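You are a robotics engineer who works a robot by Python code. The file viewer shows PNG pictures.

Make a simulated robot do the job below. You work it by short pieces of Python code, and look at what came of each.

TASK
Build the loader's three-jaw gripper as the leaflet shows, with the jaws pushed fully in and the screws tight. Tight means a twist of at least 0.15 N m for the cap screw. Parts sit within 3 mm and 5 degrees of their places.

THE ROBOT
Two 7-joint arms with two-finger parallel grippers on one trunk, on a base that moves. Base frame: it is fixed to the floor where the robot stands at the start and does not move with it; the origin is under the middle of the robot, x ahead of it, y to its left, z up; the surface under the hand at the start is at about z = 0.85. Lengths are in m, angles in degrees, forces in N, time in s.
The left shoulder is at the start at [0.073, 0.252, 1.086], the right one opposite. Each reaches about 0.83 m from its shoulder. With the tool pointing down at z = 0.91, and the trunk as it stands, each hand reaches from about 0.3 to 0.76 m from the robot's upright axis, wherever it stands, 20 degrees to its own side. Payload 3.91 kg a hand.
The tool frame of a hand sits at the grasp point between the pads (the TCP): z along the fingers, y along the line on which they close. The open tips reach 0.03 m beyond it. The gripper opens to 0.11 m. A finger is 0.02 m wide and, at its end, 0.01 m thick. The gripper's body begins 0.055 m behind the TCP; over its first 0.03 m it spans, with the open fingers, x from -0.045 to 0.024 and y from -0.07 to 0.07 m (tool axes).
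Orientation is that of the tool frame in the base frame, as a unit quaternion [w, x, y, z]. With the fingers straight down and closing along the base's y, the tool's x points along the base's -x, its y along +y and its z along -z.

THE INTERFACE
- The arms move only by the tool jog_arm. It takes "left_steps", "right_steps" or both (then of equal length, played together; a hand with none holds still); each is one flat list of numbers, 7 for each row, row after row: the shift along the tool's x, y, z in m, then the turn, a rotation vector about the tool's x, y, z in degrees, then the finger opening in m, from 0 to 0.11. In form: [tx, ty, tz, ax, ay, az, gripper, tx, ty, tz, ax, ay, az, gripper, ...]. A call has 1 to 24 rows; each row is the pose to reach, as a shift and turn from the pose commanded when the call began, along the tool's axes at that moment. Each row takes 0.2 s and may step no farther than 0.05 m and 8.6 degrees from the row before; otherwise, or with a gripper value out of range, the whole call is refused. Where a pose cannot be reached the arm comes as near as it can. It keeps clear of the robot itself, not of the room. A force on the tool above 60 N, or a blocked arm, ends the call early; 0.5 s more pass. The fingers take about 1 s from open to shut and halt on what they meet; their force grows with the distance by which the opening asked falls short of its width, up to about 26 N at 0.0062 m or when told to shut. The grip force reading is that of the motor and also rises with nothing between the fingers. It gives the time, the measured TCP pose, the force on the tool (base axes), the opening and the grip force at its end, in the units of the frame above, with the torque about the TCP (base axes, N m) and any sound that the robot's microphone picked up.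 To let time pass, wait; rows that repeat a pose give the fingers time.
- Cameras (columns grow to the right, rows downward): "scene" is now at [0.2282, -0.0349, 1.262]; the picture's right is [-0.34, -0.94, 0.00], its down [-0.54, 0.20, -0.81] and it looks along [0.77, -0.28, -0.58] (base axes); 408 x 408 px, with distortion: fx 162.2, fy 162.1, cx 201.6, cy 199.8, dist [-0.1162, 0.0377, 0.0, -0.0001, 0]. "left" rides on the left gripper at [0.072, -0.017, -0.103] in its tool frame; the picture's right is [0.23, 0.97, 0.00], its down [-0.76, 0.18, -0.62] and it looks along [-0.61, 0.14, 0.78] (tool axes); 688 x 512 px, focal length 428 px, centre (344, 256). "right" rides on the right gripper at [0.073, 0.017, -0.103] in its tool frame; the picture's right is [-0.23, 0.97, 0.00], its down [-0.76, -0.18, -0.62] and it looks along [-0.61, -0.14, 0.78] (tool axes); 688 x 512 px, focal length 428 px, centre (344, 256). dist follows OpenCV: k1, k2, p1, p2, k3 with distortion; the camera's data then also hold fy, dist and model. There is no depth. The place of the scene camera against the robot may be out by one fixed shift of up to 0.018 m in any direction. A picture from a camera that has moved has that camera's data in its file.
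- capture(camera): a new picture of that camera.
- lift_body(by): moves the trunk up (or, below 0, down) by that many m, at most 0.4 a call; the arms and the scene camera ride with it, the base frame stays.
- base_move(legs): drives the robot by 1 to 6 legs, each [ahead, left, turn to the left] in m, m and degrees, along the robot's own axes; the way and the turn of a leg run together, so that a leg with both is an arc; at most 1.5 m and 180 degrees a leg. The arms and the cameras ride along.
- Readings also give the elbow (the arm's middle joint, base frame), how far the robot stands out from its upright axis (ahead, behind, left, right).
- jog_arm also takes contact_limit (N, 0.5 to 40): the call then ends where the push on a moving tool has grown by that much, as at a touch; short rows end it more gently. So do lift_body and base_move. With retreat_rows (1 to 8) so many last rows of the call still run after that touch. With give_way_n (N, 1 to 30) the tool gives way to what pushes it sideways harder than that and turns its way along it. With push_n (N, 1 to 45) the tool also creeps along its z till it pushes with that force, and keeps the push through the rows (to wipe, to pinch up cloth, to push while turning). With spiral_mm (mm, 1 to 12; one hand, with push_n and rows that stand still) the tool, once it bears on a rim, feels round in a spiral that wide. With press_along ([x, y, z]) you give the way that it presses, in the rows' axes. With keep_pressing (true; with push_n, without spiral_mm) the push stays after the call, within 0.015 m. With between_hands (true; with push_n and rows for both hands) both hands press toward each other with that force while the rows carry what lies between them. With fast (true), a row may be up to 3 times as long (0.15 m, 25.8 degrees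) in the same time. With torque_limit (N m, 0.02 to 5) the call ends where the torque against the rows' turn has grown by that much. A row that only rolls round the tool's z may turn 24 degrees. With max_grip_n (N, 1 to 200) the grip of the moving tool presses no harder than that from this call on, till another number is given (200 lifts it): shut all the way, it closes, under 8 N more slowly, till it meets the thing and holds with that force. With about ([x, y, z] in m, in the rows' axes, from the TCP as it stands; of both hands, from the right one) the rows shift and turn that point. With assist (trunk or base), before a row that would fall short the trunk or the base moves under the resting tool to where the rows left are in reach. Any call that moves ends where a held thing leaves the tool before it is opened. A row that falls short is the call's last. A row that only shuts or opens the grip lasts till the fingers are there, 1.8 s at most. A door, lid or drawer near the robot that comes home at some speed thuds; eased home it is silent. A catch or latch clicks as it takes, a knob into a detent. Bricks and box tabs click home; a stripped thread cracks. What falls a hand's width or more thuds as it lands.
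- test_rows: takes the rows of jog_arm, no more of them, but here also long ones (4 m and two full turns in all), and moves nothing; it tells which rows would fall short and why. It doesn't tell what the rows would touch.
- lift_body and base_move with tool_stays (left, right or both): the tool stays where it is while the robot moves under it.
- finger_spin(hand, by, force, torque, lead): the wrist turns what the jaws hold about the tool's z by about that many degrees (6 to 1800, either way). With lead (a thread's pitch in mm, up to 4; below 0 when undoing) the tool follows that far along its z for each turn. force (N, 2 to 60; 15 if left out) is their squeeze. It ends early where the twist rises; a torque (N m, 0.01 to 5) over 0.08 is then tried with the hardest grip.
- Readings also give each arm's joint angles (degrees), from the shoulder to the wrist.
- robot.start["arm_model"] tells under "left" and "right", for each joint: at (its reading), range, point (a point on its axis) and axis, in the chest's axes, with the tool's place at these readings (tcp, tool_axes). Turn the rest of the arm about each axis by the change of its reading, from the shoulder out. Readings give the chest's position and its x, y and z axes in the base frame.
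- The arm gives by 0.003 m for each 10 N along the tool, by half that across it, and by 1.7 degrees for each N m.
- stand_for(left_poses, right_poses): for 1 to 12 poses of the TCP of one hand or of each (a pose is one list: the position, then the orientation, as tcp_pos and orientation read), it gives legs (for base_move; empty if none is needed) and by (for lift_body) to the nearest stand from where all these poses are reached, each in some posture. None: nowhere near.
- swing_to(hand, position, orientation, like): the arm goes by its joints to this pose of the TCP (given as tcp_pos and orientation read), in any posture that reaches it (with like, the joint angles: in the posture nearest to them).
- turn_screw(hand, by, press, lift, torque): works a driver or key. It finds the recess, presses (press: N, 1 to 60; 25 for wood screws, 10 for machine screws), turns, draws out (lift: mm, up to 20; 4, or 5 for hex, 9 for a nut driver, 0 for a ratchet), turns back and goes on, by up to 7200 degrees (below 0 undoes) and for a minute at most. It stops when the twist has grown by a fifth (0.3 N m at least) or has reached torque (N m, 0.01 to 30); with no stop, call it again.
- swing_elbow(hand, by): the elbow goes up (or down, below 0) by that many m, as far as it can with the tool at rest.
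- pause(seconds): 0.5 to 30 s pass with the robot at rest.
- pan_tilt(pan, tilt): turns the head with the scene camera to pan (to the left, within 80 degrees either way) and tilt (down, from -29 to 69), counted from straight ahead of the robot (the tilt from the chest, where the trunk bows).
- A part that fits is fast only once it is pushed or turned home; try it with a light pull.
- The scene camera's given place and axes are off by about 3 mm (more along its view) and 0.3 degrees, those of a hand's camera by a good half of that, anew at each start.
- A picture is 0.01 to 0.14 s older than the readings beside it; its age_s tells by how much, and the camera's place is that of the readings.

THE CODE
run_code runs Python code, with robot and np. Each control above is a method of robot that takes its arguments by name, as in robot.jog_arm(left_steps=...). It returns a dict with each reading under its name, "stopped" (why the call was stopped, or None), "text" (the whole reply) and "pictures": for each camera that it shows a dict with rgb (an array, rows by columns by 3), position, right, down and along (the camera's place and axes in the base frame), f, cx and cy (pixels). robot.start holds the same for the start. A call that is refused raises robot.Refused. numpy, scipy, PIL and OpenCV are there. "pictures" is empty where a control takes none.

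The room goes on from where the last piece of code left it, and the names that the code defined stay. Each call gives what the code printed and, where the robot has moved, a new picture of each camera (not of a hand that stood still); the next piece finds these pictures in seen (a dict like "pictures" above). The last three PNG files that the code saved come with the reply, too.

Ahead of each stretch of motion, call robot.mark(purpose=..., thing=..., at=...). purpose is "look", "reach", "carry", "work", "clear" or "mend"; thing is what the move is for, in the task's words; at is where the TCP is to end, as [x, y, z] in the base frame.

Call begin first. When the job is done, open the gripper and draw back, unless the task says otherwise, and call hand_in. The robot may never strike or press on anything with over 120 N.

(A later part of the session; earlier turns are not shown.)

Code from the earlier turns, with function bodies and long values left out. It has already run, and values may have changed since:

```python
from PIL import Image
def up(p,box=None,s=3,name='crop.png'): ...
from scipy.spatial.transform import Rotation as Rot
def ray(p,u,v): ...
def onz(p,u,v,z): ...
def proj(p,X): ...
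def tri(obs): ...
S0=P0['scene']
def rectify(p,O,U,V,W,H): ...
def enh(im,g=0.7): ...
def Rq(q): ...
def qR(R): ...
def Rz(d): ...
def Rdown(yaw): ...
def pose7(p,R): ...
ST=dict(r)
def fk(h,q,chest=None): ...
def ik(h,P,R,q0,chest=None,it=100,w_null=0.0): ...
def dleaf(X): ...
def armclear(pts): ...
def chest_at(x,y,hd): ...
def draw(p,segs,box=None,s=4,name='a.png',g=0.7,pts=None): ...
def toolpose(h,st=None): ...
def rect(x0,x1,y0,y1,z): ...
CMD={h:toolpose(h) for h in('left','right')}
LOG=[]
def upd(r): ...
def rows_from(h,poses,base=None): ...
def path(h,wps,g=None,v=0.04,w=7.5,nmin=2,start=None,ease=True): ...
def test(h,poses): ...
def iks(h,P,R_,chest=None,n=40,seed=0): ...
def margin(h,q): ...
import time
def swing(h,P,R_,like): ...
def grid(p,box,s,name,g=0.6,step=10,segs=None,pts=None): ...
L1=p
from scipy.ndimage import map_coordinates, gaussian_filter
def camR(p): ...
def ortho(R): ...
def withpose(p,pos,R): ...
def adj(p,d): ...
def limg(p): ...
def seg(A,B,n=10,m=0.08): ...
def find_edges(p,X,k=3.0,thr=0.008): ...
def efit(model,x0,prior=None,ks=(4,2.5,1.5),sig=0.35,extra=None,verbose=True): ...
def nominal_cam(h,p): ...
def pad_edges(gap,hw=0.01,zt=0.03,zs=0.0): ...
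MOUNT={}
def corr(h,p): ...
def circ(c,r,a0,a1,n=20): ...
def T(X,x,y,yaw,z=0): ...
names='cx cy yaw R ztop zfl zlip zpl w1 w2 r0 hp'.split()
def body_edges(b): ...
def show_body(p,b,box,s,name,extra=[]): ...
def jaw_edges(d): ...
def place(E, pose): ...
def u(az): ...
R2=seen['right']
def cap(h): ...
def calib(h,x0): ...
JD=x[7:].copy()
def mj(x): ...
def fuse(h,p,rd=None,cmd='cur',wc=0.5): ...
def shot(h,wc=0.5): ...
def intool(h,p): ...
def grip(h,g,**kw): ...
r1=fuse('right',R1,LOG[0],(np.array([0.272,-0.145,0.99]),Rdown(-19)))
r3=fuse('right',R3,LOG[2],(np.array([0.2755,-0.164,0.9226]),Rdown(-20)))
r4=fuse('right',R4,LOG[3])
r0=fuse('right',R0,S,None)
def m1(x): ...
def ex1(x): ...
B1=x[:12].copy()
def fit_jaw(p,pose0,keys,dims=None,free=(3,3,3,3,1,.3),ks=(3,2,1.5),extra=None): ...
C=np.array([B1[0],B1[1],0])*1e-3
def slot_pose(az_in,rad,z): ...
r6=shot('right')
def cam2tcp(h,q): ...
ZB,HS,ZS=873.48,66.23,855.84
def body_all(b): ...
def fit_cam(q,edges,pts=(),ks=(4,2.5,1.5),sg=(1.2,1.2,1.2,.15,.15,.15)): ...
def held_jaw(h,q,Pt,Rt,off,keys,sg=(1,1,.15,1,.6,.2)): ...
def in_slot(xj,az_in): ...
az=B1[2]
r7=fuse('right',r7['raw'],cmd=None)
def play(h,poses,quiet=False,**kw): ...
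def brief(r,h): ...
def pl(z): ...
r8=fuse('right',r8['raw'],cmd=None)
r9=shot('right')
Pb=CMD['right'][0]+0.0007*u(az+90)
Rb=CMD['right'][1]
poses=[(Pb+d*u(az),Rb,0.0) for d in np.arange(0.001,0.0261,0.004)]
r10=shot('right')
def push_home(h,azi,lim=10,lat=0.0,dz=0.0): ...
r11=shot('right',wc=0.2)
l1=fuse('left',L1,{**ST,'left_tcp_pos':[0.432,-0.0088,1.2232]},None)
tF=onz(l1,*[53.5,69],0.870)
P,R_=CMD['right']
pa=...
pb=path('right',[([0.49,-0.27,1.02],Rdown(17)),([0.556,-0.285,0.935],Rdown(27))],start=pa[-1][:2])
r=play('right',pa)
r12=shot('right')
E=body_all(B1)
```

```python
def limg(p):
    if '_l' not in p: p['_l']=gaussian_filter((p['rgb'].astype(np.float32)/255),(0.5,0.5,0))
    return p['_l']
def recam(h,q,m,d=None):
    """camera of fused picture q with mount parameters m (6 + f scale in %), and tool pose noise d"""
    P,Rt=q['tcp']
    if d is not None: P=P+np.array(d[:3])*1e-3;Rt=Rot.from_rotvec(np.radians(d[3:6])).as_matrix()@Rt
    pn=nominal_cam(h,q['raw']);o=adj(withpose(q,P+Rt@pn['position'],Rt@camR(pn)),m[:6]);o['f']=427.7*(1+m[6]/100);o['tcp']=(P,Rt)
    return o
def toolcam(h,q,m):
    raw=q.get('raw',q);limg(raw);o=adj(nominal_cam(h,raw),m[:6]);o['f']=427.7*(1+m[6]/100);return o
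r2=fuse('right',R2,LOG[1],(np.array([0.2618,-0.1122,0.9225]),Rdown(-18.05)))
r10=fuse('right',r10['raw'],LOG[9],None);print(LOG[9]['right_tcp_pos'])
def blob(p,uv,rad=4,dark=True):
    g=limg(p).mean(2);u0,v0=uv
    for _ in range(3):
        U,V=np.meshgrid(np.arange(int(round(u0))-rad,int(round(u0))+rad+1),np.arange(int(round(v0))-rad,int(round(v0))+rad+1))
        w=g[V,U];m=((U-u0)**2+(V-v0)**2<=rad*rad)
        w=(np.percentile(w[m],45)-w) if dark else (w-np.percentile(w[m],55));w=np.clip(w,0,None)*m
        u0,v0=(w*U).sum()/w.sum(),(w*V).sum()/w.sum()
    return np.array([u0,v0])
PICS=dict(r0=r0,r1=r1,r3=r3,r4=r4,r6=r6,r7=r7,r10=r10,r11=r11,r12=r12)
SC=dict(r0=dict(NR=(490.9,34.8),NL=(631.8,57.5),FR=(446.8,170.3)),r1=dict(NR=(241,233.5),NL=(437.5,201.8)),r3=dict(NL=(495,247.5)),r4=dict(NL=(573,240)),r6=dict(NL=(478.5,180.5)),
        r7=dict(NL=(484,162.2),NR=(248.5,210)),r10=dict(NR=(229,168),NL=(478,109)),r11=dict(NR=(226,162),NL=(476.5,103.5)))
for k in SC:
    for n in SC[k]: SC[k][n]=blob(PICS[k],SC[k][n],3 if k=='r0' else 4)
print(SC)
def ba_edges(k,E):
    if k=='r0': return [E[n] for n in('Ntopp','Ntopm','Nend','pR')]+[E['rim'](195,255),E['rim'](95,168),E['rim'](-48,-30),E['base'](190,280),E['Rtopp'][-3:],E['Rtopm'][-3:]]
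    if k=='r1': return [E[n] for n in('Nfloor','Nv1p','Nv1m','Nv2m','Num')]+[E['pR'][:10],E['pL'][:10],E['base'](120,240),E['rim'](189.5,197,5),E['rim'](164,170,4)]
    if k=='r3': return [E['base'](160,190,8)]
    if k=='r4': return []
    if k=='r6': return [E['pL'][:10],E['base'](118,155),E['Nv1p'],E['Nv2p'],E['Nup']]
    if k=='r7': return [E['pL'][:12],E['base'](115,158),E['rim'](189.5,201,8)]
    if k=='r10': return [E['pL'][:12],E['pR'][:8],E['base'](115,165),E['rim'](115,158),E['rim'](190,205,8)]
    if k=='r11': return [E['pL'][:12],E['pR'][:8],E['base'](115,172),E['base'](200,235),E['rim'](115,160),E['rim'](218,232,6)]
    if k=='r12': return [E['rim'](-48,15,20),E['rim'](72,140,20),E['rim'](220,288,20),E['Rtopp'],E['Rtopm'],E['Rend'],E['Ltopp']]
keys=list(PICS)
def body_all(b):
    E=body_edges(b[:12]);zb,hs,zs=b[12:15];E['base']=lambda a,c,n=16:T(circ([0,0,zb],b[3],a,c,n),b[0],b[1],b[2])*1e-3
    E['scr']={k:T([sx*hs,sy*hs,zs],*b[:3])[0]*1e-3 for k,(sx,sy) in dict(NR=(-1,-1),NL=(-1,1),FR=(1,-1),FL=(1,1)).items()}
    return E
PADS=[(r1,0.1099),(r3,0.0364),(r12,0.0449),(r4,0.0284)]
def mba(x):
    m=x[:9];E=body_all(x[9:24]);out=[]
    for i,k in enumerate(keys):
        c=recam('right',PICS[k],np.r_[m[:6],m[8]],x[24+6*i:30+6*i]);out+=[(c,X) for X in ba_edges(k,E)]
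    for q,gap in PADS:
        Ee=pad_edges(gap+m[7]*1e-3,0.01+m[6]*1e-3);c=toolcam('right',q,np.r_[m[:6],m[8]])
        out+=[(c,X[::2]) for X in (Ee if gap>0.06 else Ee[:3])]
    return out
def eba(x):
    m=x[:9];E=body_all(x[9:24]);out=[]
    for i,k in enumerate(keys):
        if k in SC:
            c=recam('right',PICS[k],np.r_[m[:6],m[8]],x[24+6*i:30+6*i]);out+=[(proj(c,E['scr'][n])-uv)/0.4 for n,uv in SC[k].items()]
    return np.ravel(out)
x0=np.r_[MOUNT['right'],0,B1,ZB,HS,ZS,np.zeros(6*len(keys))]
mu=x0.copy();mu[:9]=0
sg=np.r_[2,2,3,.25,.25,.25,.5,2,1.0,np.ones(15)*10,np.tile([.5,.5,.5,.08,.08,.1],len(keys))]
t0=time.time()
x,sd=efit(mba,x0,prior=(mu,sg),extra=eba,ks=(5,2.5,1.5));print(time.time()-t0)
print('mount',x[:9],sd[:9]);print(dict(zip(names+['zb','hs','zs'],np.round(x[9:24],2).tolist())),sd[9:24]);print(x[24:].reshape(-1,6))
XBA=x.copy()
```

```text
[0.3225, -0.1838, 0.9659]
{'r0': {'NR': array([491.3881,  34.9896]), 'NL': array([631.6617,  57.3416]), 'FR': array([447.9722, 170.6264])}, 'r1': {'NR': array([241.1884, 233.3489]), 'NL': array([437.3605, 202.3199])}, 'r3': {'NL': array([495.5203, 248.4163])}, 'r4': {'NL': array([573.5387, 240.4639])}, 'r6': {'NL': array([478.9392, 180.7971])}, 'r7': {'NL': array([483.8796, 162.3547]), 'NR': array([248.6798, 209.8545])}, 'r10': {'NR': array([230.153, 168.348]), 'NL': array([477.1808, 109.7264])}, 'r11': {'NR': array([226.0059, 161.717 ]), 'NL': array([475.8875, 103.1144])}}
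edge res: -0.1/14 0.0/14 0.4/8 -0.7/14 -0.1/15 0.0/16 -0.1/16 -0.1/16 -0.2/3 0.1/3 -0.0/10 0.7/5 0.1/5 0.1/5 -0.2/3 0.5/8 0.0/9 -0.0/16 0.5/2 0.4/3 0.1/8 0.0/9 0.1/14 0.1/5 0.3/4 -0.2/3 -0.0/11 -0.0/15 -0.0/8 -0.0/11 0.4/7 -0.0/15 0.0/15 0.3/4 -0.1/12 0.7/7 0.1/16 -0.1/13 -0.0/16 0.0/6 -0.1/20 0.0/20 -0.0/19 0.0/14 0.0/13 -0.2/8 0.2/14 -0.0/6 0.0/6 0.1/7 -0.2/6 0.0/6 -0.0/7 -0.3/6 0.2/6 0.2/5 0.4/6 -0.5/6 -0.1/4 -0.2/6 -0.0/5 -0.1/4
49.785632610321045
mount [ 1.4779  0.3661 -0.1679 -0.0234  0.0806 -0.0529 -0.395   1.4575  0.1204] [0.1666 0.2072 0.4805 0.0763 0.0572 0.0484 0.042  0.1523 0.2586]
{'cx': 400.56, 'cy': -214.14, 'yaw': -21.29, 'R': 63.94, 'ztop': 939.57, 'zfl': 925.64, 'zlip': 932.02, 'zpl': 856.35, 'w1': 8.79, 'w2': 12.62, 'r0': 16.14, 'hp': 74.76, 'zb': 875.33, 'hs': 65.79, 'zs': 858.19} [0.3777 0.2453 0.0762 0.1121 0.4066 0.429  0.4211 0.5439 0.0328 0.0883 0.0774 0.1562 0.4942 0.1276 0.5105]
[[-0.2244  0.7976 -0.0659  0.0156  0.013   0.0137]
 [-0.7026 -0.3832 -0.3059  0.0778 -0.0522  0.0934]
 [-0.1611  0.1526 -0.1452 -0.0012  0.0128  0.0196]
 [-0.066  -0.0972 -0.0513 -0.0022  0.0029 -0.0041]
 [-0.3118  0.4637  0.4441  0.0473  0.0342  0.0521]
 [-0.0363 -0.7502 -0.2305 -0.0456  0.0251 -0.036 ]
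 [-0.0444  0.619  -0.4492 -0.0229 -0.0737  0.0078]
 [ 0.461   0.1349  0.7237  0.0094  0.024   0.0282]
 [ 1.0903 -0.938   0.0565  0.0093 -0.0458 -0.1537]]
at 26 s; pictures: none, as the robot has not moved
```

```python
MOUNT['right']=XBA[:8].copy();BB=XBA[9:24].copy();B1=BB[:12].copy();C=np.array([BB[0],BB[1],0])*1e-3
r12f=recam('right',r12,np.r_[XBA[:6],XBA[8]],XBA[24+6*8:30+6*8]);r0f=recam('right',r0,np.r_[XBA[:6],XBA[8]],XBA[24:30])
ZT=852.0
print('hole',tri([(r12f,342.2,285),(r0f,473.3,258.3)]),onz(r12f,342.2,285,0.871),onz(r0f,473.3,258.3,0.871),onz(l1,57.3,80.3,0.871))
print('pin',onz(r12f,369,307.5,0.876),onz(r0f,488.6,276.4,0.876),onz(l1,76.5,112.3,0.876))
H_=onz(r12f,342.2,285,0.871);N_=onz(r0f,488.6,276.4,0.876)-onz(r0f,473.3,258.3,0.871);yF=np.degrees(np.arctan2(N_[1],N_[0]));print(yF)
G=H_-0.001*u(yF);G[2]=0.889
pb=path('right',[([0.49,-0.265,1.02],Rdown(17)),(G+[-0.003,0,0.06],Rdown(yF)),(G+[0,0,0.03],Rdown(yF))],g=0.032,v=0.03)
r=play('right',pb)
r13=shot('right')
JF=np.r_[(H_-0.0089*u(yF))[:2]*1e3,ZT,yF]
grid(r13,(260,90,440,290),5,'a.png',segs=list(place(jaw_edges(JD),JF).values()))
```

```text
hole (array([ 0.5547, -0.2796,  0.871 ]), [array([-0. , -0.1]), array([0., 0.])]) [ 0.5547 -0.2797  0.871 ] [ 0.5546 -0.2797  0.871 ] [ 0.5575 -0.2777  0.871 ]
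pin [ 0.5828 -0.2632  0.876 ] [ 0.5833 -0.2637  0.876 ] [ 0.5855 -0.261   0.876 ]
29.11658988879971
t=28.8 right P=[ 0.5566 -0.2798  0.9182] yaw=29.1 tilt=0.1 F=[-0.4, 0.8, 0.4] T=[-0.01, 0.0, -0.02] gap=0.0321 gf=0.1 q=[81.3, 34.1, -87.1, 65.3, 80.2, -78.5, 2.8] elb=[0.2877, -0.4143, 1.1756] []
at 29 s; pictures: scene, right, a.png
```

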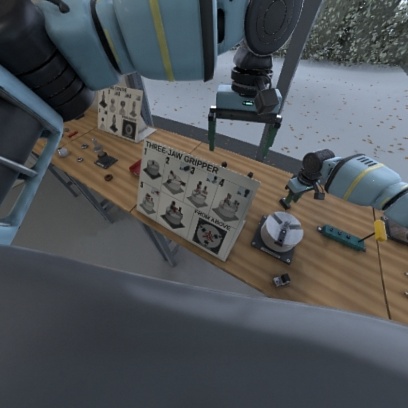

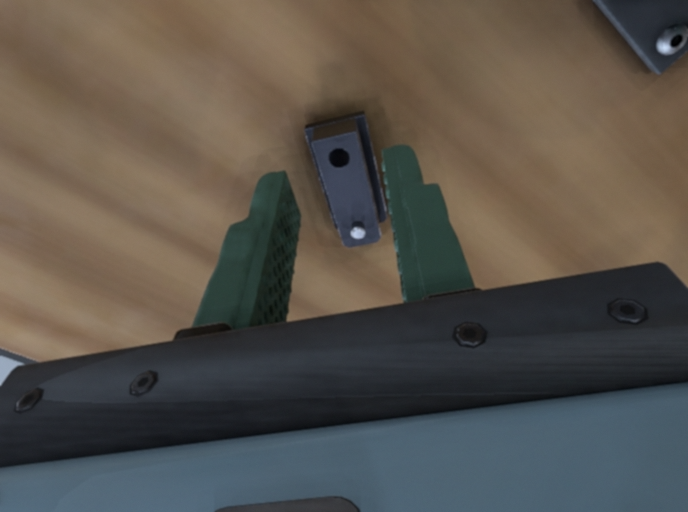

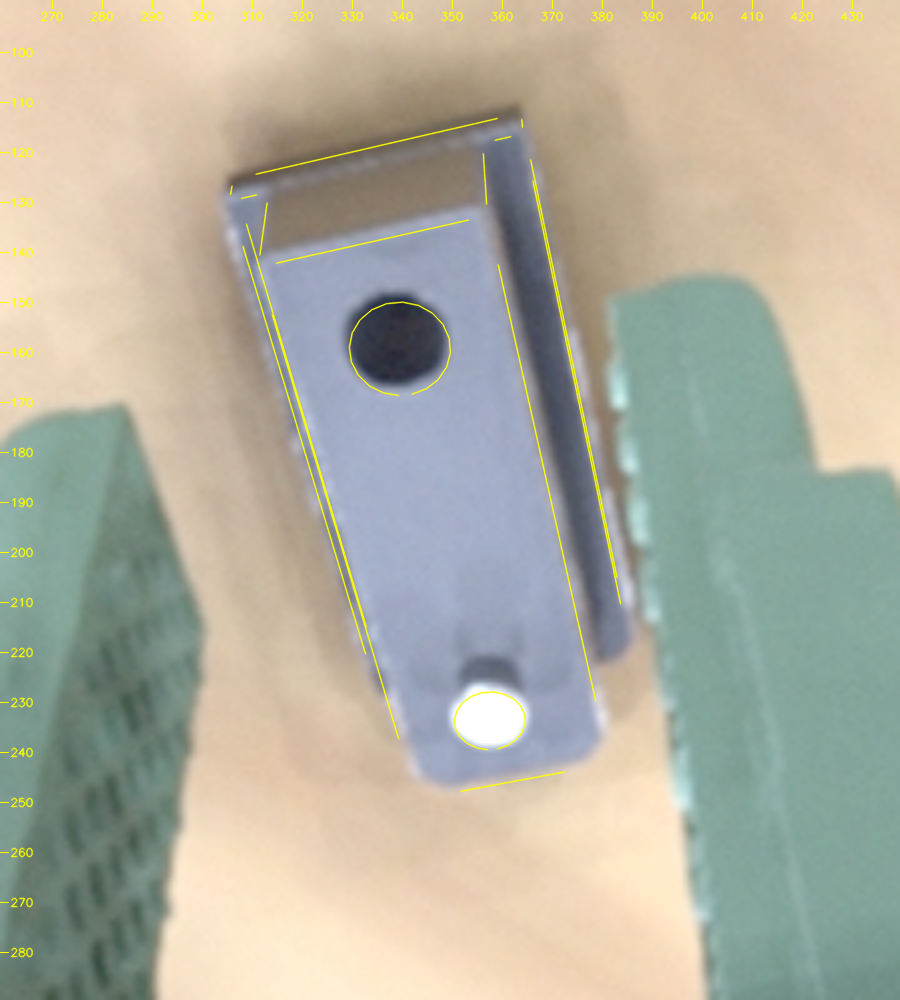

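```python
def camtcp(h,p):
    p=p.get('raw',p);pn=nominal_cam(h,p);Rc=ortho(camR(p))@camR(pn).T;return p['position']-Rc@pn['position'],Rc
def cmp(h,q): print('cmd',CMD[h][0],'read-cmd',(np.array(ST[h+'_tcp_pos'])-CMD[h][0])*1e3,'cam-cmd',(camtcp(h,q)[0]-CMD[h][0])*1e3,'rot cam',np.degrees(Rot.from_matrix(camtcp(h,q)[1]@CMD[h][1].T).as_rotvec()))
cmp('right',r13)
xj,sd=fit_jaw(r13,JF,('topp','topm','flp','tail','tailb','nose','hole','pin','tfp'),free=(3,3,2,3,.05,.05));print(xj,sd)
P,R_=r13['tcp'];print('in tool',R_.T@(xj[:3]*1e-3-P))
G=xj[:3]*1e-3+0.008*u(xj[3])+(CMD['right'][0]-P);G[2]=0.889;Rg=Rdown(xj[3]-np.degrees(Rot.from_matrix(R_@CMD['right'][1].T).as_rotvec()[2]));print(G)
r=play('right',path('right',[(G,Rg)],g=0.028,v=0.012,nmin=3))
r14=shot('right');cmp('right',r14)
xj2,sd=fit_jaw(r14,xj[:4],('topm','tail','tailb','nose','hole','pin','tfp'),free=(3,3,2,3,.05,.05));print(xj2,sd)
P,R_=r14['tcp'];print('in tool',R_.T@(xj2[:3]*1e-3-P))
t4=toolcam('right',r4,np.r_[MOUNT['right'][:6],0])
Image.fromarray(np.hstack([enh(r4['rgb'][130:320,260:440]),enh(r14['rgb'][130:320,260:440])])).resize((1440,760),Image.BICUBIC).save('a.png')
```

```text
cmd [ 0.5538 -0.2801  0.919 ] read-cmd [ 2.762   0.3367 -0.8   ] cam-cmd [3.4344 1.9808 0.2293] rot cam [ 0.0928  0.003  -0.0884]
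edge res: 0.8/5 0.3/13 -0.2/16 0.2/10 -0.1/12 -0.0/8 0.1/20 0.1/20 0.4/3
[ 546.1692 -284.593   852.4357   29.5969   -0.0291   -0.0211] [0.082  0.0444 0.1577 0.0922 0.0469 0.0483]
in tool [ 0.0105 -0.      0.0664]
[ 0.5516 -0.2812  0.889 ]
t=30.2 right P=[ 0.5533 -0.2803  0.8894] yaw=29.5 tilt=0.2 F=[-0.2, -0.8, -0.4] T=[0.0, 0.0, 0.02] gap=0.0281 gf=0.1 q=[78.4, 33.0, -87.2, 62.9, 79.0, -75.8, 1.2] elb=[0.2854, -0.4099, 1.1604] []
cmd [ 0.5516 -0.2812  0.889 ] read-cmd [1.7237 0.9212 0.4   ] cam-cmd [ 2.7629 -0.4276 -0.6654] rot cam [-0.0335  0.2033  0.1235]
edge res: -0.0/11 0.1/10 -0.2/12 0.1/8 -0.1/20 0.1/17 0.3/2
[ 546.5336 -284.6722  852.962    29.6853   -0.0234    0.0005] [0.0928 0.0489 0.1395 0.1212 0.046  0.0498]
in tool [ 0.0071 -0.0001  0.036 ]
at 30 s; pictures: scene, right, a.png
```

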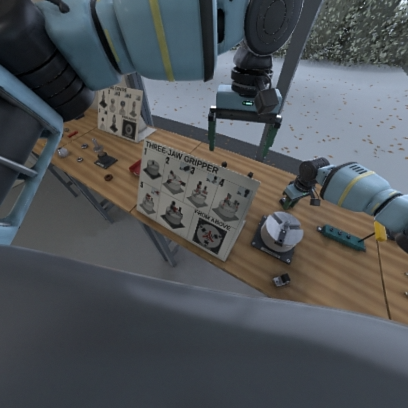

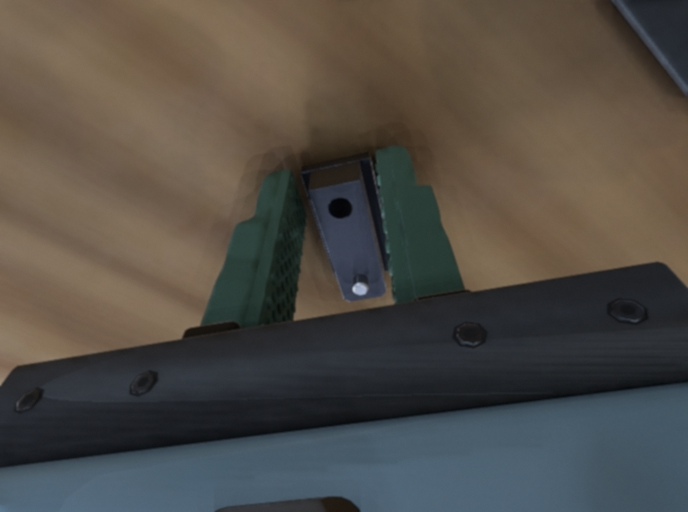

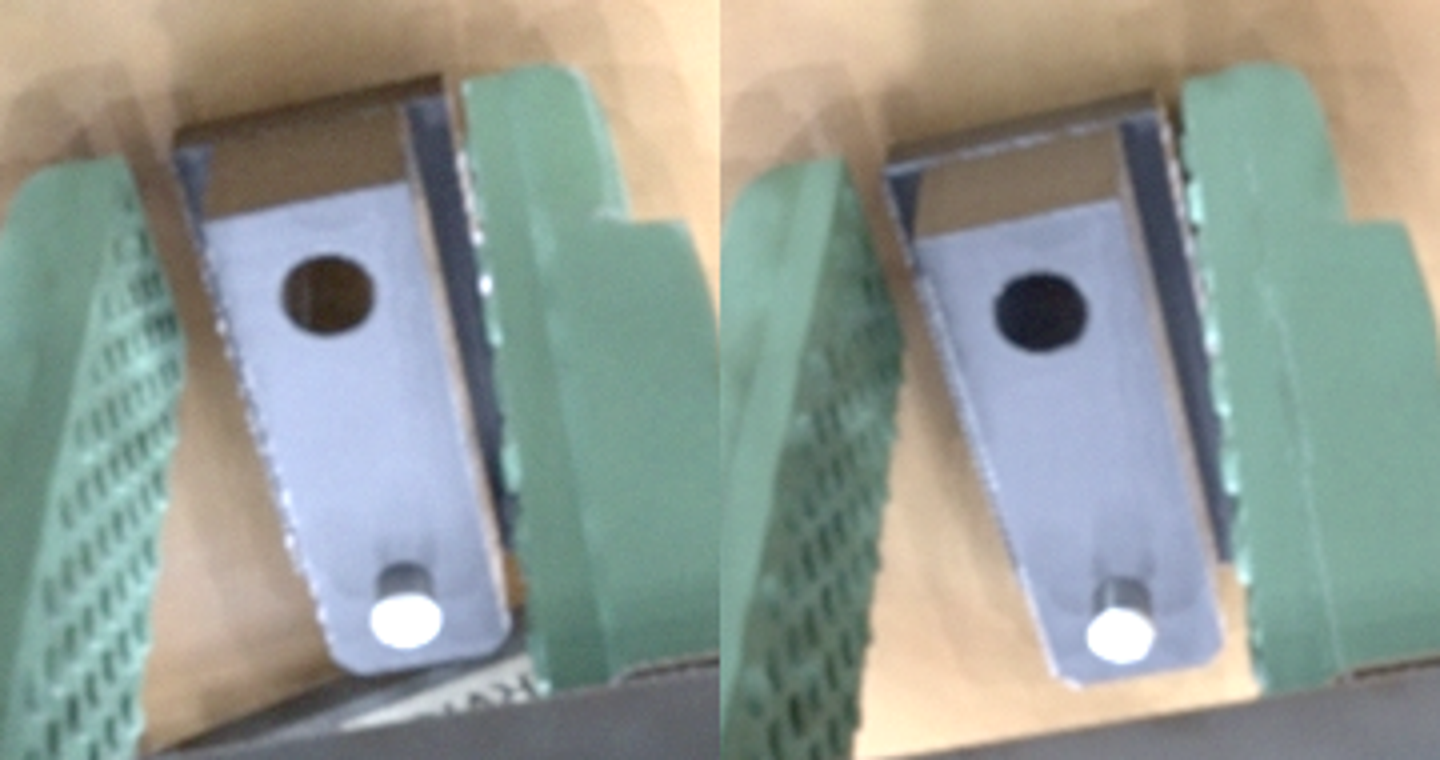

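```python
NB={'left':0,'right':0}
def track(h,q):
    """running mean of (measured - commanded) since the last contact stop"""
    Pc,Rc=camtcp(h,q);Pr,Rr=toolpose(h)
    NB[h]=min(NB[h]+1,6);k=1/NB[h]
    dR=Rot.from_matrix(np.array([Rc@CMD[h][1].T,Rr@CMD[h][1].T])).mean().as_rotvec()
    CMD[h]=(CMD[h][0]+k*((Pc+Pr)/2-CMD[h][0]),Rot.from_rotvec(0.5*k*dR).as_matrix()@CMD[h][1])
def shot(h,free=True):
    p=cap(h)
    if free: track(h,p)
    q=fuse(h,p,wc=0.4 if free else 0.0);SH.append((h,q));return q
SH=[]
_play=play
def play(h,poses,**kw):
    r=_play(h,poses,**kw)
    if r['stopped'] or 'push_n' in kw or 'give_way_n' in kw: NB[h]=0
    return r
CMD['right']=(CMD['right'][0]+[0.0025,0.0002,0.0001],CMD['right'][1]);NB['right']=3
r4n=recam('right',r4,np.r_[MOUNT['right'][:6],0])
xj,sd=fit_jaw(r4n,np.r_[270.15,-162.6,852.8,-37.3],('topm','tail','tailb','nose','hole','pin','tfp'),free=(3,3,2,3,.05,.05));P,R_=r4n['tcp'];print('first jaw in tool',R_.T@(xj[:3]*1e-3-P))
r=grip('right',0.0)
azR=BB[2]+120
zs=CMD['right'][0][2]+0.0762
Pm=slot_pose(azR,0.064+0.010+0.045,zs);print(Pm)
robot.mark(purpose='carry',thing='second jaw',at=[float(v) for v in slot_pose(azR,0.085,zs)])
P,R_=CMD['right']
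pa=path('right',[(P+[-0.004,-0.002,0.03],Rdown(33)),([0.50,-0.32,0.965],Rdown(62)),([0.44,-0.342,0.97],Rdown(90)),(Pm,Rdown(azR))],v=0.03)
for P_,R__,g in pa: print(P_,'nose radial',np.linalg.norm((P_+R__@[-0.045,0,0]-C)[:2]))
test('right',pa+[(slot_pose(azR,0.075,zs),Rdown(azR),0)])
```

```text
edge res: 0.2/11 -0.1/10 -0.0/12 -0.1/8 -0.1/20 -0.2/20 0.1/3
first jaw in tool [0.0081 0.0009 0.0367]
t=31.0 right P=[ 0.5557 -0.2821  0.8882] yaw=29.5 tilt=0.1 F=[0.3, -0.1, 0.1] T=[-0.04, 0.02, 0.0] gap=0.0173 gf=25.6 q=[78.5, 32.9, -87.2, 62.6, 79.0, -75.9, 1.0] elb=[0.2854, -0.4099, 1.1604] []
[ 0.4186 -0.3318  0.9653]
[ 0.5522 -0.2819  0.9085] nose radial 0.19500601237446463
[ 0.546  -0.2858  0.929 ] nose radial 0.18671884280436177
[ 0.5349 -0.2948  0.9444] nose radial 0.17358251086686224
[ 0.5207 -0.3062  0.9563] nose radial 0.15848675812540672
[ 0.5056 -0.3168  0.9636] nose radial 0.143281741066935
[ 0.4913 -0.3246  0.9663] nose radial 0.12881473243201358
[ 0.4761 -0.3323  0.9682] nose radial 0.11566468408652082
[ 0.4602 -0.3386  0.9694] nose radial 0.1040979680672886
[ 0.4436 -0.3419  0.97  ] nose radial 0.0938358350431489
[ 0.426  -0.3366  0.9675] nose radial 0.08042588409824639
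[ 0.4186 -0.3318  0.9653] nose radial 0.07399999999999998
test: every row is in reach
at 31 s; pictures: scene, right
```

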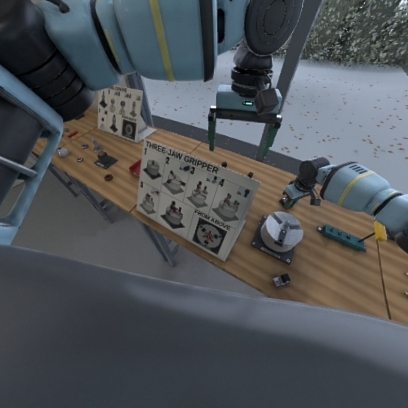

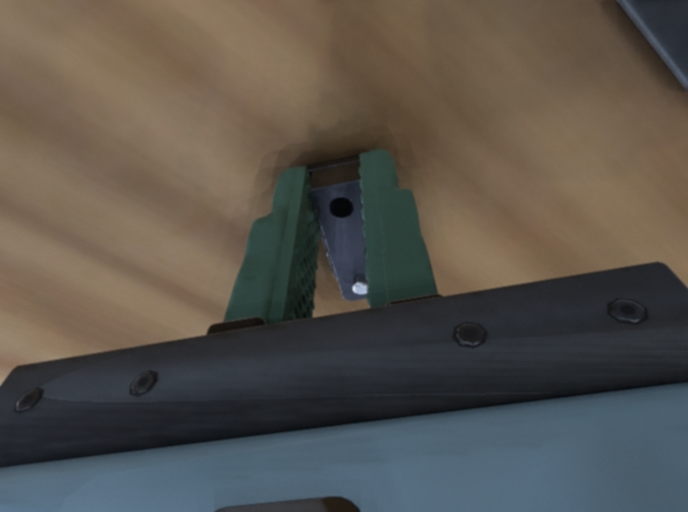

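```python
print('key base',onz(r0f,235,205,0.88),'handle',tri([(r0f,219,226),(S0,342.5,220.5)]))
r=play('right',pa)
r15=shot('right');cmp('right',r15)
E=body_all(BB)
grid(r15,(200,80,560,330),3.5,'a.png',segs=[E['pR'],E['pF'],E['pN'],E['base'](-150,30,30),E['rim'](-150,30,30)]+[E[k] for k in('Rfloor','Rv1p','Rv2p','Rup','Rtopp')],pts=list(E['scr'].values()))
grid(r15,(300,260,390,325),12,'b.png',g=0.7)
```

```text
key base [ 0.4155 -0.5246  0.88  ] handle (array([ 0.3816, -0.5049,  0.9745]), [array([0.1, 0.7]), array([0.1, 0.2])])
t=33.7 right P=[ 0.4175 -0.3342  0.9649] yaw=98.8 tilt=0.1 F=[-0.8, 0.3, -1.6] T=[-0.07, 0.02, 0.01] gap=0.0173 gf=25.7 q=[83.8, 61.4, -89.8, 106.5, 79.9, -80.2, -52.7] elb=[0.1848, -0.5332, 1.2108] []
cmd [ 0.4184 -0.3323  0.9653] read-cmd [-0.8859 -1.9385 -0.3804] cam-cmd [-0.3176 -1.0022  0.2625] rot cam [-0.1127 -0.0413  0.0888]
at 34 s; pictures: scene, right, a.png, b.png
```

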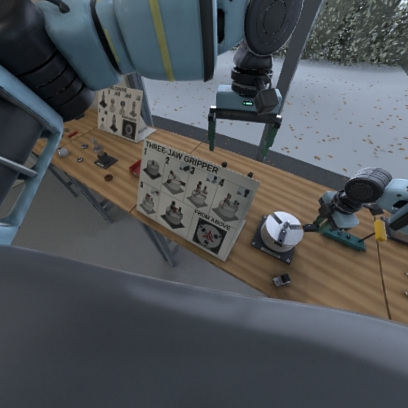

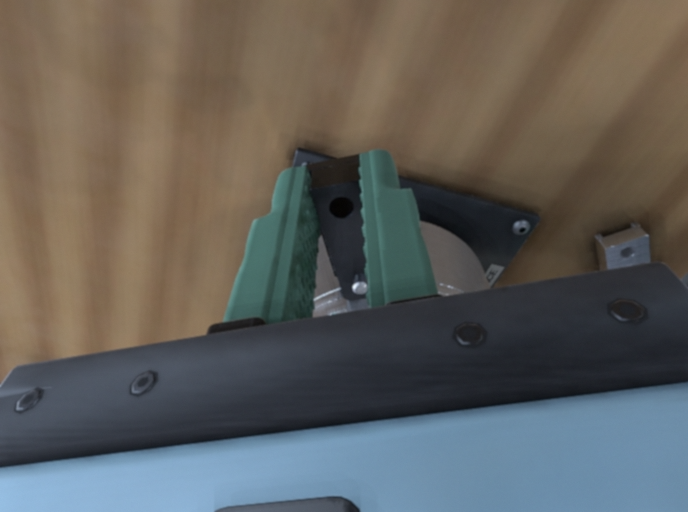

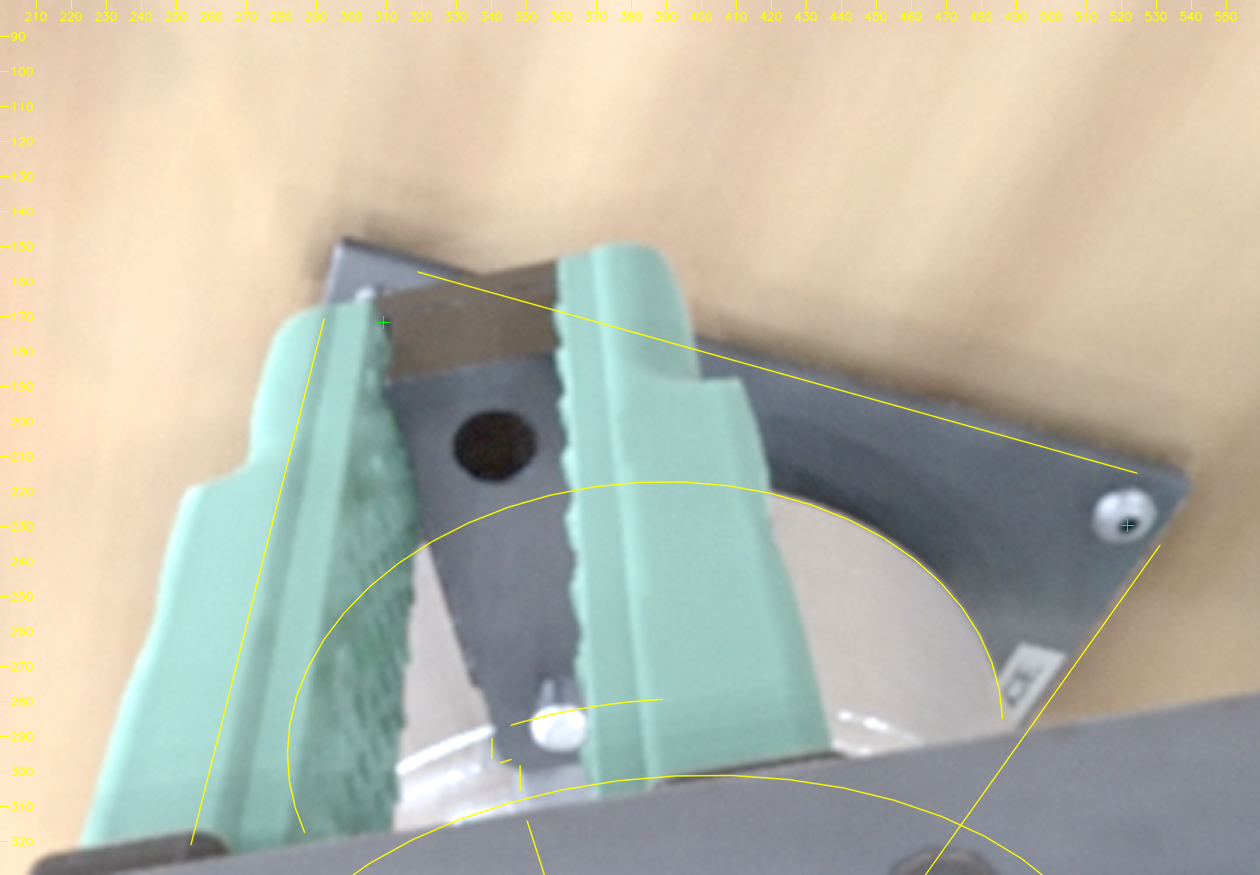

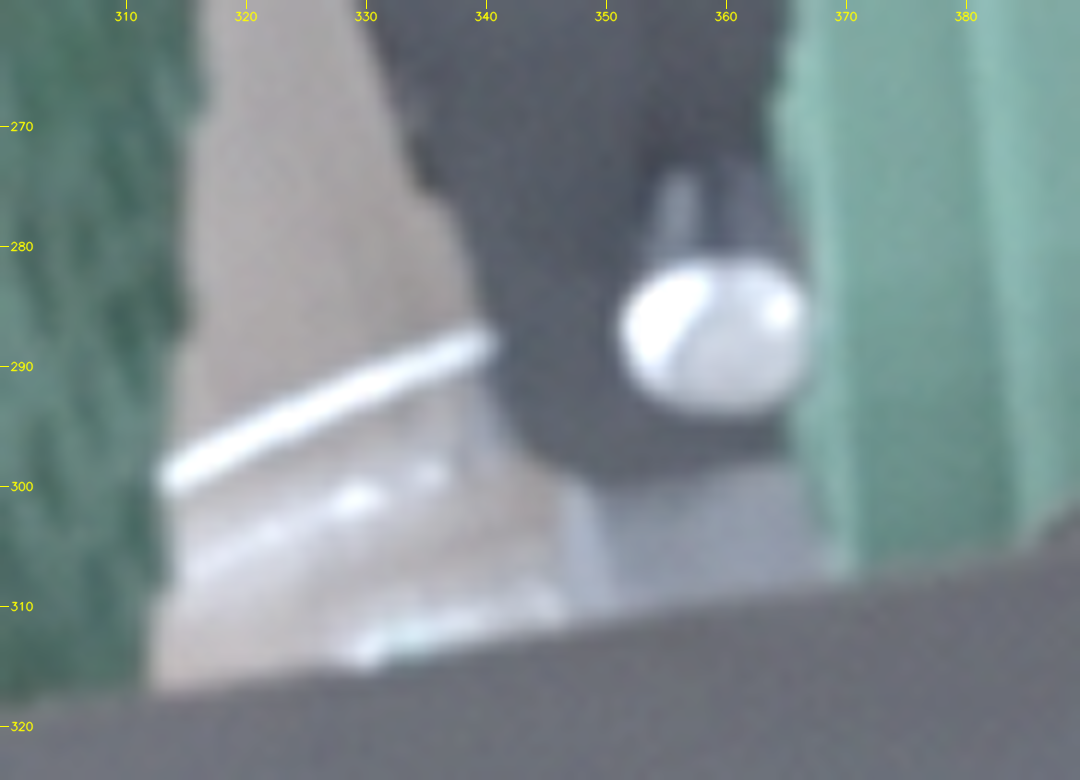

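```python
def held_jaw(h,q,off,keys=('tail','tailb','hole','topm','pin'),sg=(1.5,1,.1,1,.3,.2)):
    Pt,Rt=cam2tcp(h,q)
    X=(Pt+Rt@np.array(off))*1e3;yaw=np.degrees(np.arctan2(-Rt[1,0],-Rt[0,0]))
    x0=np.r_[X,yaw,0,0]
    def f(x):
        E=place(jaw_edges(JD),x);o=[]
        for k in keys:
            if k=='pin': o.append((q,E[k][[3,2,1,0,19,18,17,16,15,14,13]] if h=='right' else E[k][[17,18,19,0,1,2,3,4,5,6,7]]))
            else: o.append((q,E[k]))
        return o
    x,sd=efit(f,x0,prior=(x0,np.array(sg)),ks=(3,2,1.5));print('in tool',Rt.T@(x[:3]*1e-3-Pt),'tcp',Pt);return x,sd,f
def in_slot(xj,az_in):
    R=Rz(xj[3])@Rot.from_euler('yx',xj[4:6],degrees=True).as_matrix();o=[]
    for n,v in(('tail',[0,0,0]),('nose',[JD[0],0,0])):
        X=R@np.array(v)+xj[:3]-C*1e3;o.append([-X@u(az_in),X@u(az_in+90),X[2]-BB[5]]);print(n,'radial %.1f lateral %.2f above floor %.2f'%tuple(o[-1]))
    return np.array(o)
M7=np.r_[MOUNT['right'][:6],0]
E=body_all(BB)
for nm,q in(('r8',r8),('r9',r9)):
    q=recam('right',q,M7)
    ed=[E['pL'][:12],E['base'](115,158),E['rim'](190,201,8),seg(E['Ntopp'][-1]+(E['Ntopp'][-1]-E['Ntopp'][-2])*0.9,E['Ntopp'][-3],5)]
    qf=fit_cam(q,ed,[(E['scr'][n],blob(q,proj(q,E['scr'][n]),4)) for n in('NL','NR')])
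    xj,sd,f=held_jaw('right',qf,[0.008,0,0.0385]);in_slot(xj,BB[2])
print('now')
ed=[E['base'](-120,-82),E['Rv1p'],E['Rv2p'],E['base'](-44,-40,3),E['pN'][:7],E['pF'][:1].repeat(2,0)+np.array([[0,0,0],[1,1,1]])*0][:5]
qf=fit_cam(r15,ed,[(E['scr']['NR'],blob(r15,(522,229),4))])
xj,sd,f=held_jaw('right',qf,[0.007,0,0.0382]);o=in_slot(xj,azR)
grid(qf,(280,140,550,330),4.5,'a.png',segs=ed+[X for _,X in f(xj)]+[E['rim'](-100,-30),E['Rfloor'],E['Rup']],pts=list(E['scr'].values()))
```

```text
edge res: -0.3/11 0.0/14 -0.0/8 -0.0/5
cam [ 0.369  -0.0314  0.2681 -0.0095 -0.0361 -0.1325] [0.2866 0.3602 0.3564 0.1038 0.0809 0.0649]
edge res: -0.0/10 0.4/12 -0.1/20 0.0/14 0.4/11
in tool [ 0.0071 -0.0001  0.0383] tcp [ 0.2988 -0.1748  0.963 ]
tail radial 116.6 lateral -0.27 above floor -0.85
nose radial 64.7 lateral -0.07 above floor -1.02
edge res: -0.2/12 0.0/14 0.0/8 0.1/2
cam [ 0.0698 -0.4179 -0.1426  0.0323  0.0629  0.0001] [0.3134 0.3576 0.3663 0.1026 0.0826 0.0663]
edge res: 0.0/10 0.3/12 -0.1/20 -0.2/14 0.5/11
in tool [ 0.0071 -0.0002  0.0384] tcp [ 0.3014 -0.1757  0.9653]
tail radial 113.7 lateral -0.06 above floor 1.34
nose radial 61.8 lateral 0.10 above floor 1.34
now
edge res: -0.0/14 0.3/4 -0.2/5 0.0/0 -1.7/3
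cam [-0.5263  0.2091 -0.5515 -0.0193  0.0821 -0.0695] [0.4149 0.5498 0.7063 0.1313 0.1212 0.1223]
edge res: -0.2/10 0.2/10 -0.4/20 -0.1/14 0.5/10
in tool [0.006 0.    0.038] tcp [ 0.4184 -0.3333  0.9658]
tail radial 126.5 lateral 0.45 above floor 2.16
nose radial 74.7 lateral 0.04 above floor 2.67
at 34 s; pictures: a.png
```

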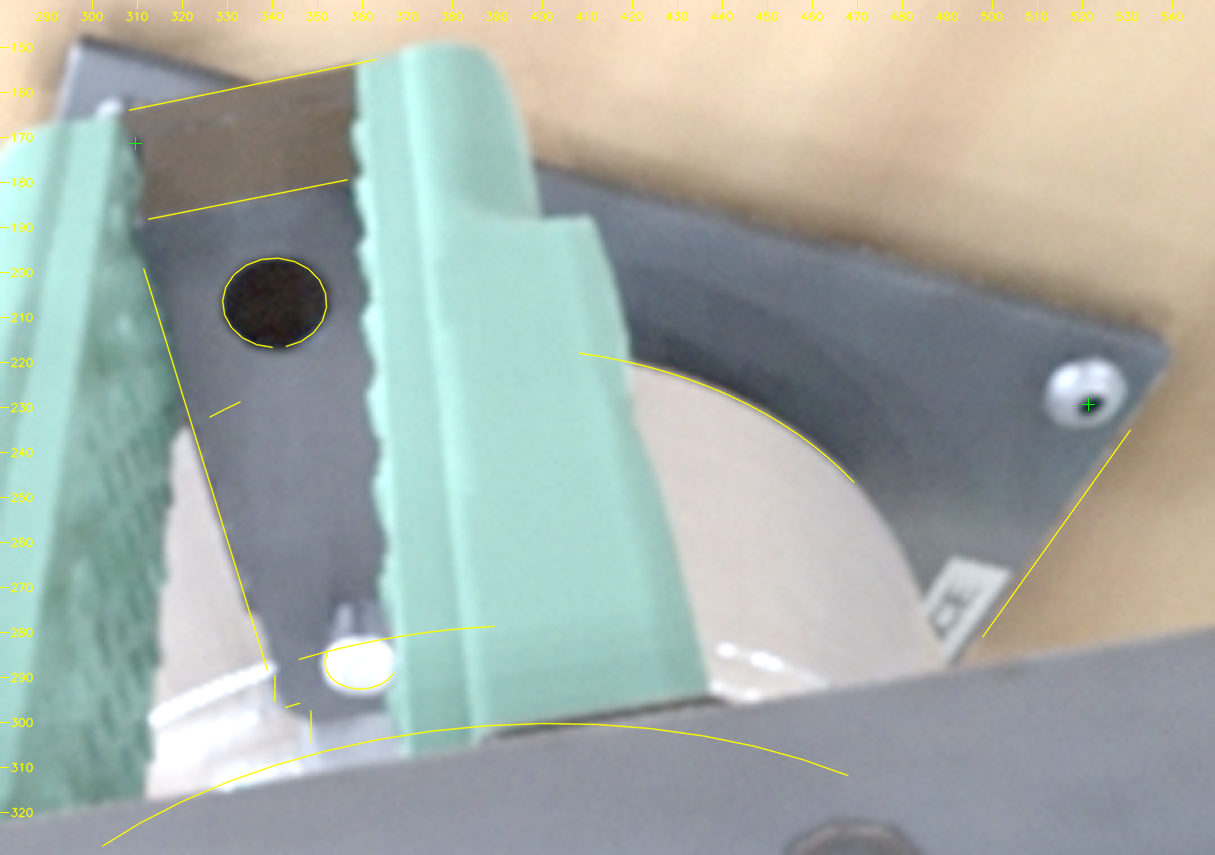

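```python
def slotpt(a,r_,lat,z): return T([np.sqrt(r_**2-lat**2),lat,z],0,0,a)@Rz(BB[2]).T*1e-3+C
print(proj(qf,slotpt(-60,BB[3],BB[8],BB[4])),proj(qf,slotpt(-60,BB[3],BB[9],BB[5])),proj(qf,slotpt(-60,BB[3],BB[8],BB[6])))
qf=fit_cam(r15,[E['base'](-120,-82),E['base'](-44,-40,3)][:1],[(E['scr']['NR'],blob(r15,(522,229),4)),(slotpt(-60,BB[3],BB[8],BB[4])[0],(346.3,309.0)),(slotpt(-60,BB[3],BB[8],BB[6])[0],(346.2,298.3)),(slotpt(-60,BB[3],BB[9],BB[5])[0],(338.3,288.8))])
xj,sd,f=held_jaw('right',qf,[0.007,0,0.0382]);o=in_slot(xj,azR)
grid(qf,(300,260,390,325),12,'a.png',g=0.7,segs=[X for _,X in f(xj)]+[E['rim'](-100,-30),E['Rfloor'],E['Rup'],E['Rv1p'],E['Rv2p']])
q6=fit_cam(recam('right',r6,M7),[E['pL'][:10],E['base'](118,160),E['Nv1p'],E['Nv2p'],E['Nup']],[(E['scr']['NL'],SC['r6']['NL'])])
x6,sd,f=held_jaw('right',q6,[0.008,0,0.0385]);in_slot(x6,BB[2])
grid(q6,(300,260,390,325),12,'b.png',g=0.7,segs=[X for _,X in f(x6)]+[E['rim'](160,220),E['Nfloor'],E['Nup'],E['Nv1p'],E['Nv2p']])
```

```text
[348.7159 307.2127] [340.6226 287.7044] [348.5729 295.026 ]
edge res: -0.1/13
cam [ 0.7154 -0.5912  2.9554 -0.1301  0.0213  0.0391] [0.4093 0.4522 0.5617 0.1244 0.1174 0.1071]
edge res: -0.2/10 0.2/10 -0.4/20 -0.1/14 0.5/10
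in tool [0.006 0.    0.038] tcp [ 0.4174 -0.3315  0.9627]
tail radial 124.5 lateral 1.15 above floor -0.95
nose radial 72.6 lateral 0.64 above floor -0.40
edge res: 0.1/9 0.1/13 0.0/5 0.2/4 -0.1/3
cam [ 0.2934  0.1229 -0.7838  0.0838 -0.015  -0.0202] [0.3639 0.4513 0.5103 0.1224 0.1045 0.0886]
edge res: -0.1/10 0.2/12 -0.1/20 -0.3/13 0.2/11
in tool [ 0.0071 -0.0001  0.0383] tcp [ 0.2889 -0.1694  0.9618]
tail radial 127.5 lateral 1.05 above floor -2.15
nose radial 75.7 lateral 1.57 above floor -2.10
at 34 s; pictures: a.png, b.png
```

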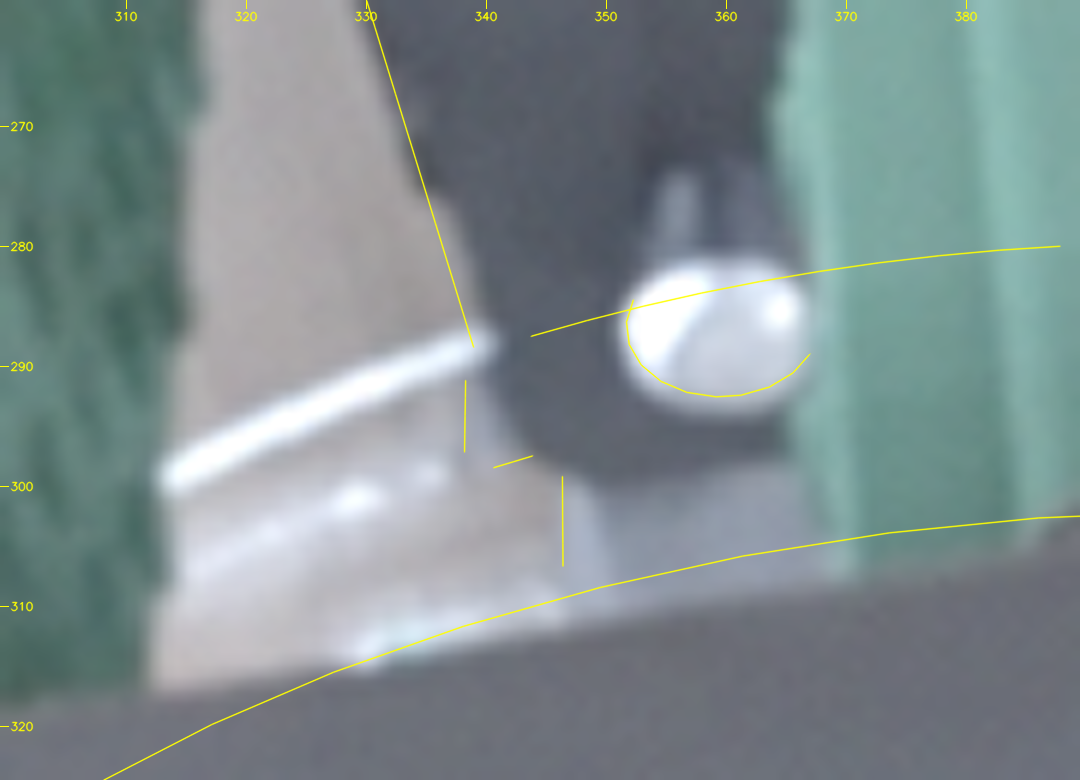

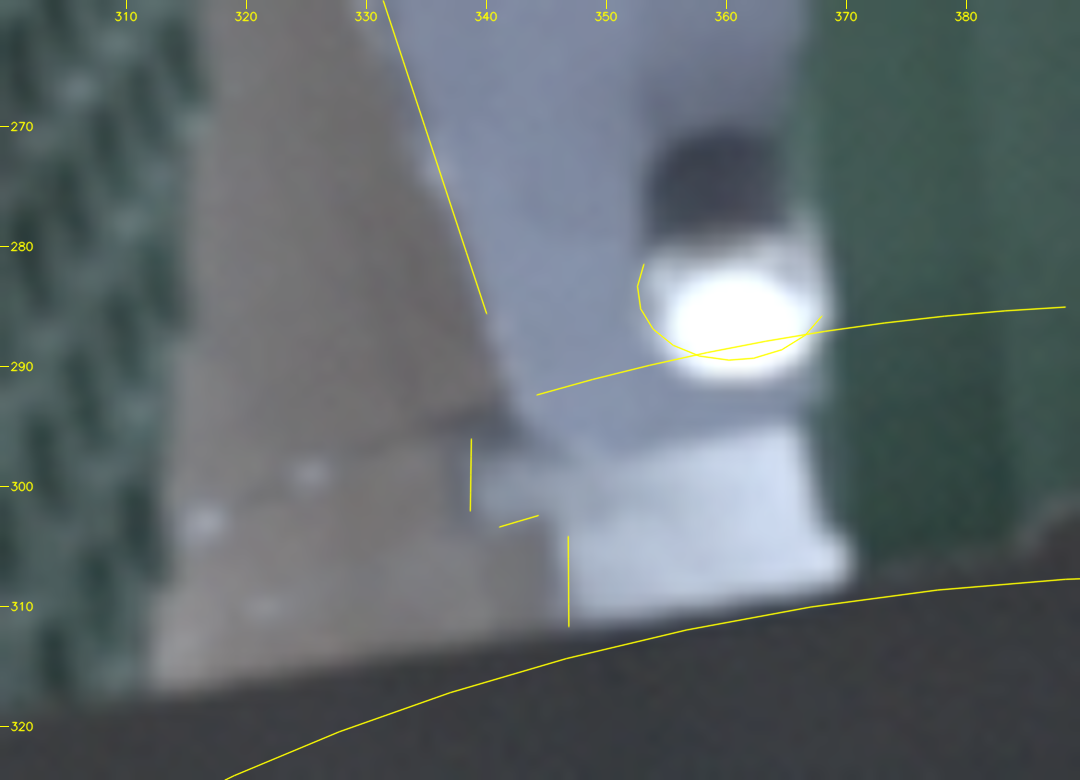

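```python
P,R_=CMD['right'];Pb=P-0.0007*u(azR+90);Rb=Rz(0.35)@R_
poses=[(Pb+d*u(azR),Rb,0.0) for d in np.arange(0.004,0.0401,0.004)]
robot.mark(purpose='work',thing='second jaw, into its slot',at=[float(v) for v in poses[-1][0]])
r=play('right',poses,contact_limit=8)
def fr(r,h,azi):
    F=np.array(r[h+'_wrist_force']);Tq=np.array(r[h+'_wrist_torque']);P=np.array(r[h+'_tcp_pos'])
    print('radial %.1f lateral %.1f z %.1f | F along %.1f left %.1f up %.1f | T roll %.2f pitch %.2f yaw %.2f'%((C-P)@u(azi)*1e3,(P-C)@u(azi+90)*1e3,P[2]*1e3,F@u(azi),F@u(azi+90),F[2],Tq@u(azi),Tq@u(azi+90),Tq[2]))
fr(r,'right',azR)
r16=shot('right',free=False)
```

```text
t=36.0 right P=[ 0.4114 -0.2951  0.9644] yaw=99.0 tilt=0.2 F=[0.1, -0.5, -3.7] T=[-0.13, 0.01, 0.01] gap=0.0173 gf=26.1 q=[83.5, 57.4, -89.5, 109.1, 78.5, -81.6, -46.6] elb=[0.2007, -0.5168, 1.2089] []
radial 81.7 lateral 1.5 z 964.4 | F along -0.5 left -0.0 up -3.7 | T roll 0.03 pitch 0.13 yaw 0.01
at 36 s; pictures: scene, right
```

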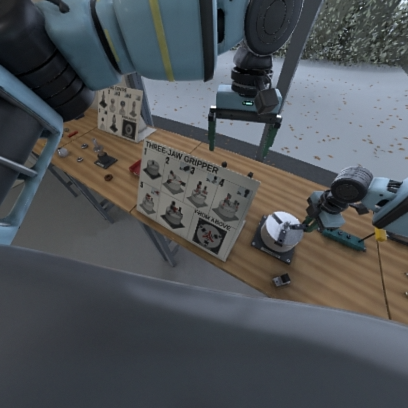

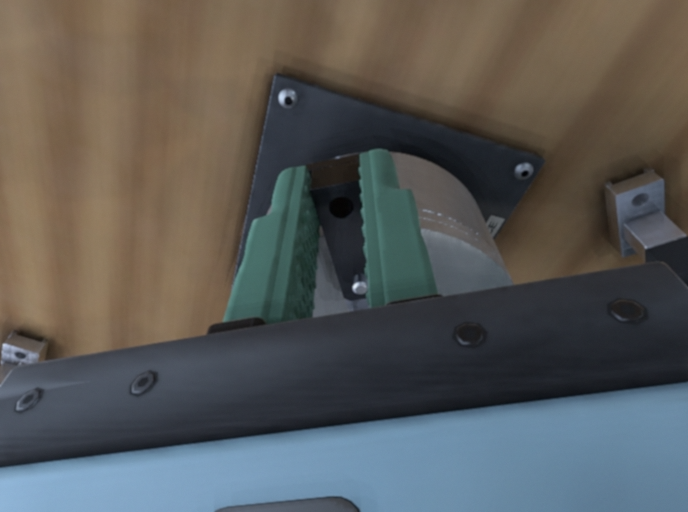

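```python
robot.mark(purpose='work',thing='second jaw, pushed fully in',at=[float(v) for v in slot_pose(azR,0.079,0.965)])
r=push_home('right',azR)
fr(r,'right',azR)
r17=shot('right',free=False)
```

```text
t=37.8 right P=[ 0.4161 -0.3153  0.9657] yaw=99.2 tilt=0.2 F=[0.1, 0.2, -0.5] T=[-0.02, 0.0, 0.02] gap=0.0043 gf=0.0 q=[83.2, 59.5, -89.0, 107.6, 79.1, -81.2, -50.2] elb=[0.1944, -0.5238, 1.2058] []
t=40.0 right P=[ 0.4141 -0.2919  0.965 ] yaw=98.9 tilt=0.3 F=[-0.6, -3.9, 0.0] T=[-0.05, -0.03, 0.03] gap=0.0043 gf=0.0 q=[82.8, 56.9, -88.8, 109.0, 78.1, -82.1, -46.1] elb=[0.2059, -0.5149, 1.2001] ["stopped in row 7 (right hand): the force on the tool changed by as much as was asked; the commanded pose now lies on the row's line, as far along as the tool got"]
  cmd now [ 0.4129 -0.2921  0.9653]
radial 0.07890906383066527
radial 78.9 lateral -1.6 z 965.0 | F along -3.8 left 1.2 up 0.0 | T roll -0.02 pitch 0.05 yaw 0.03
at 40 s; pictures: scene, right
```

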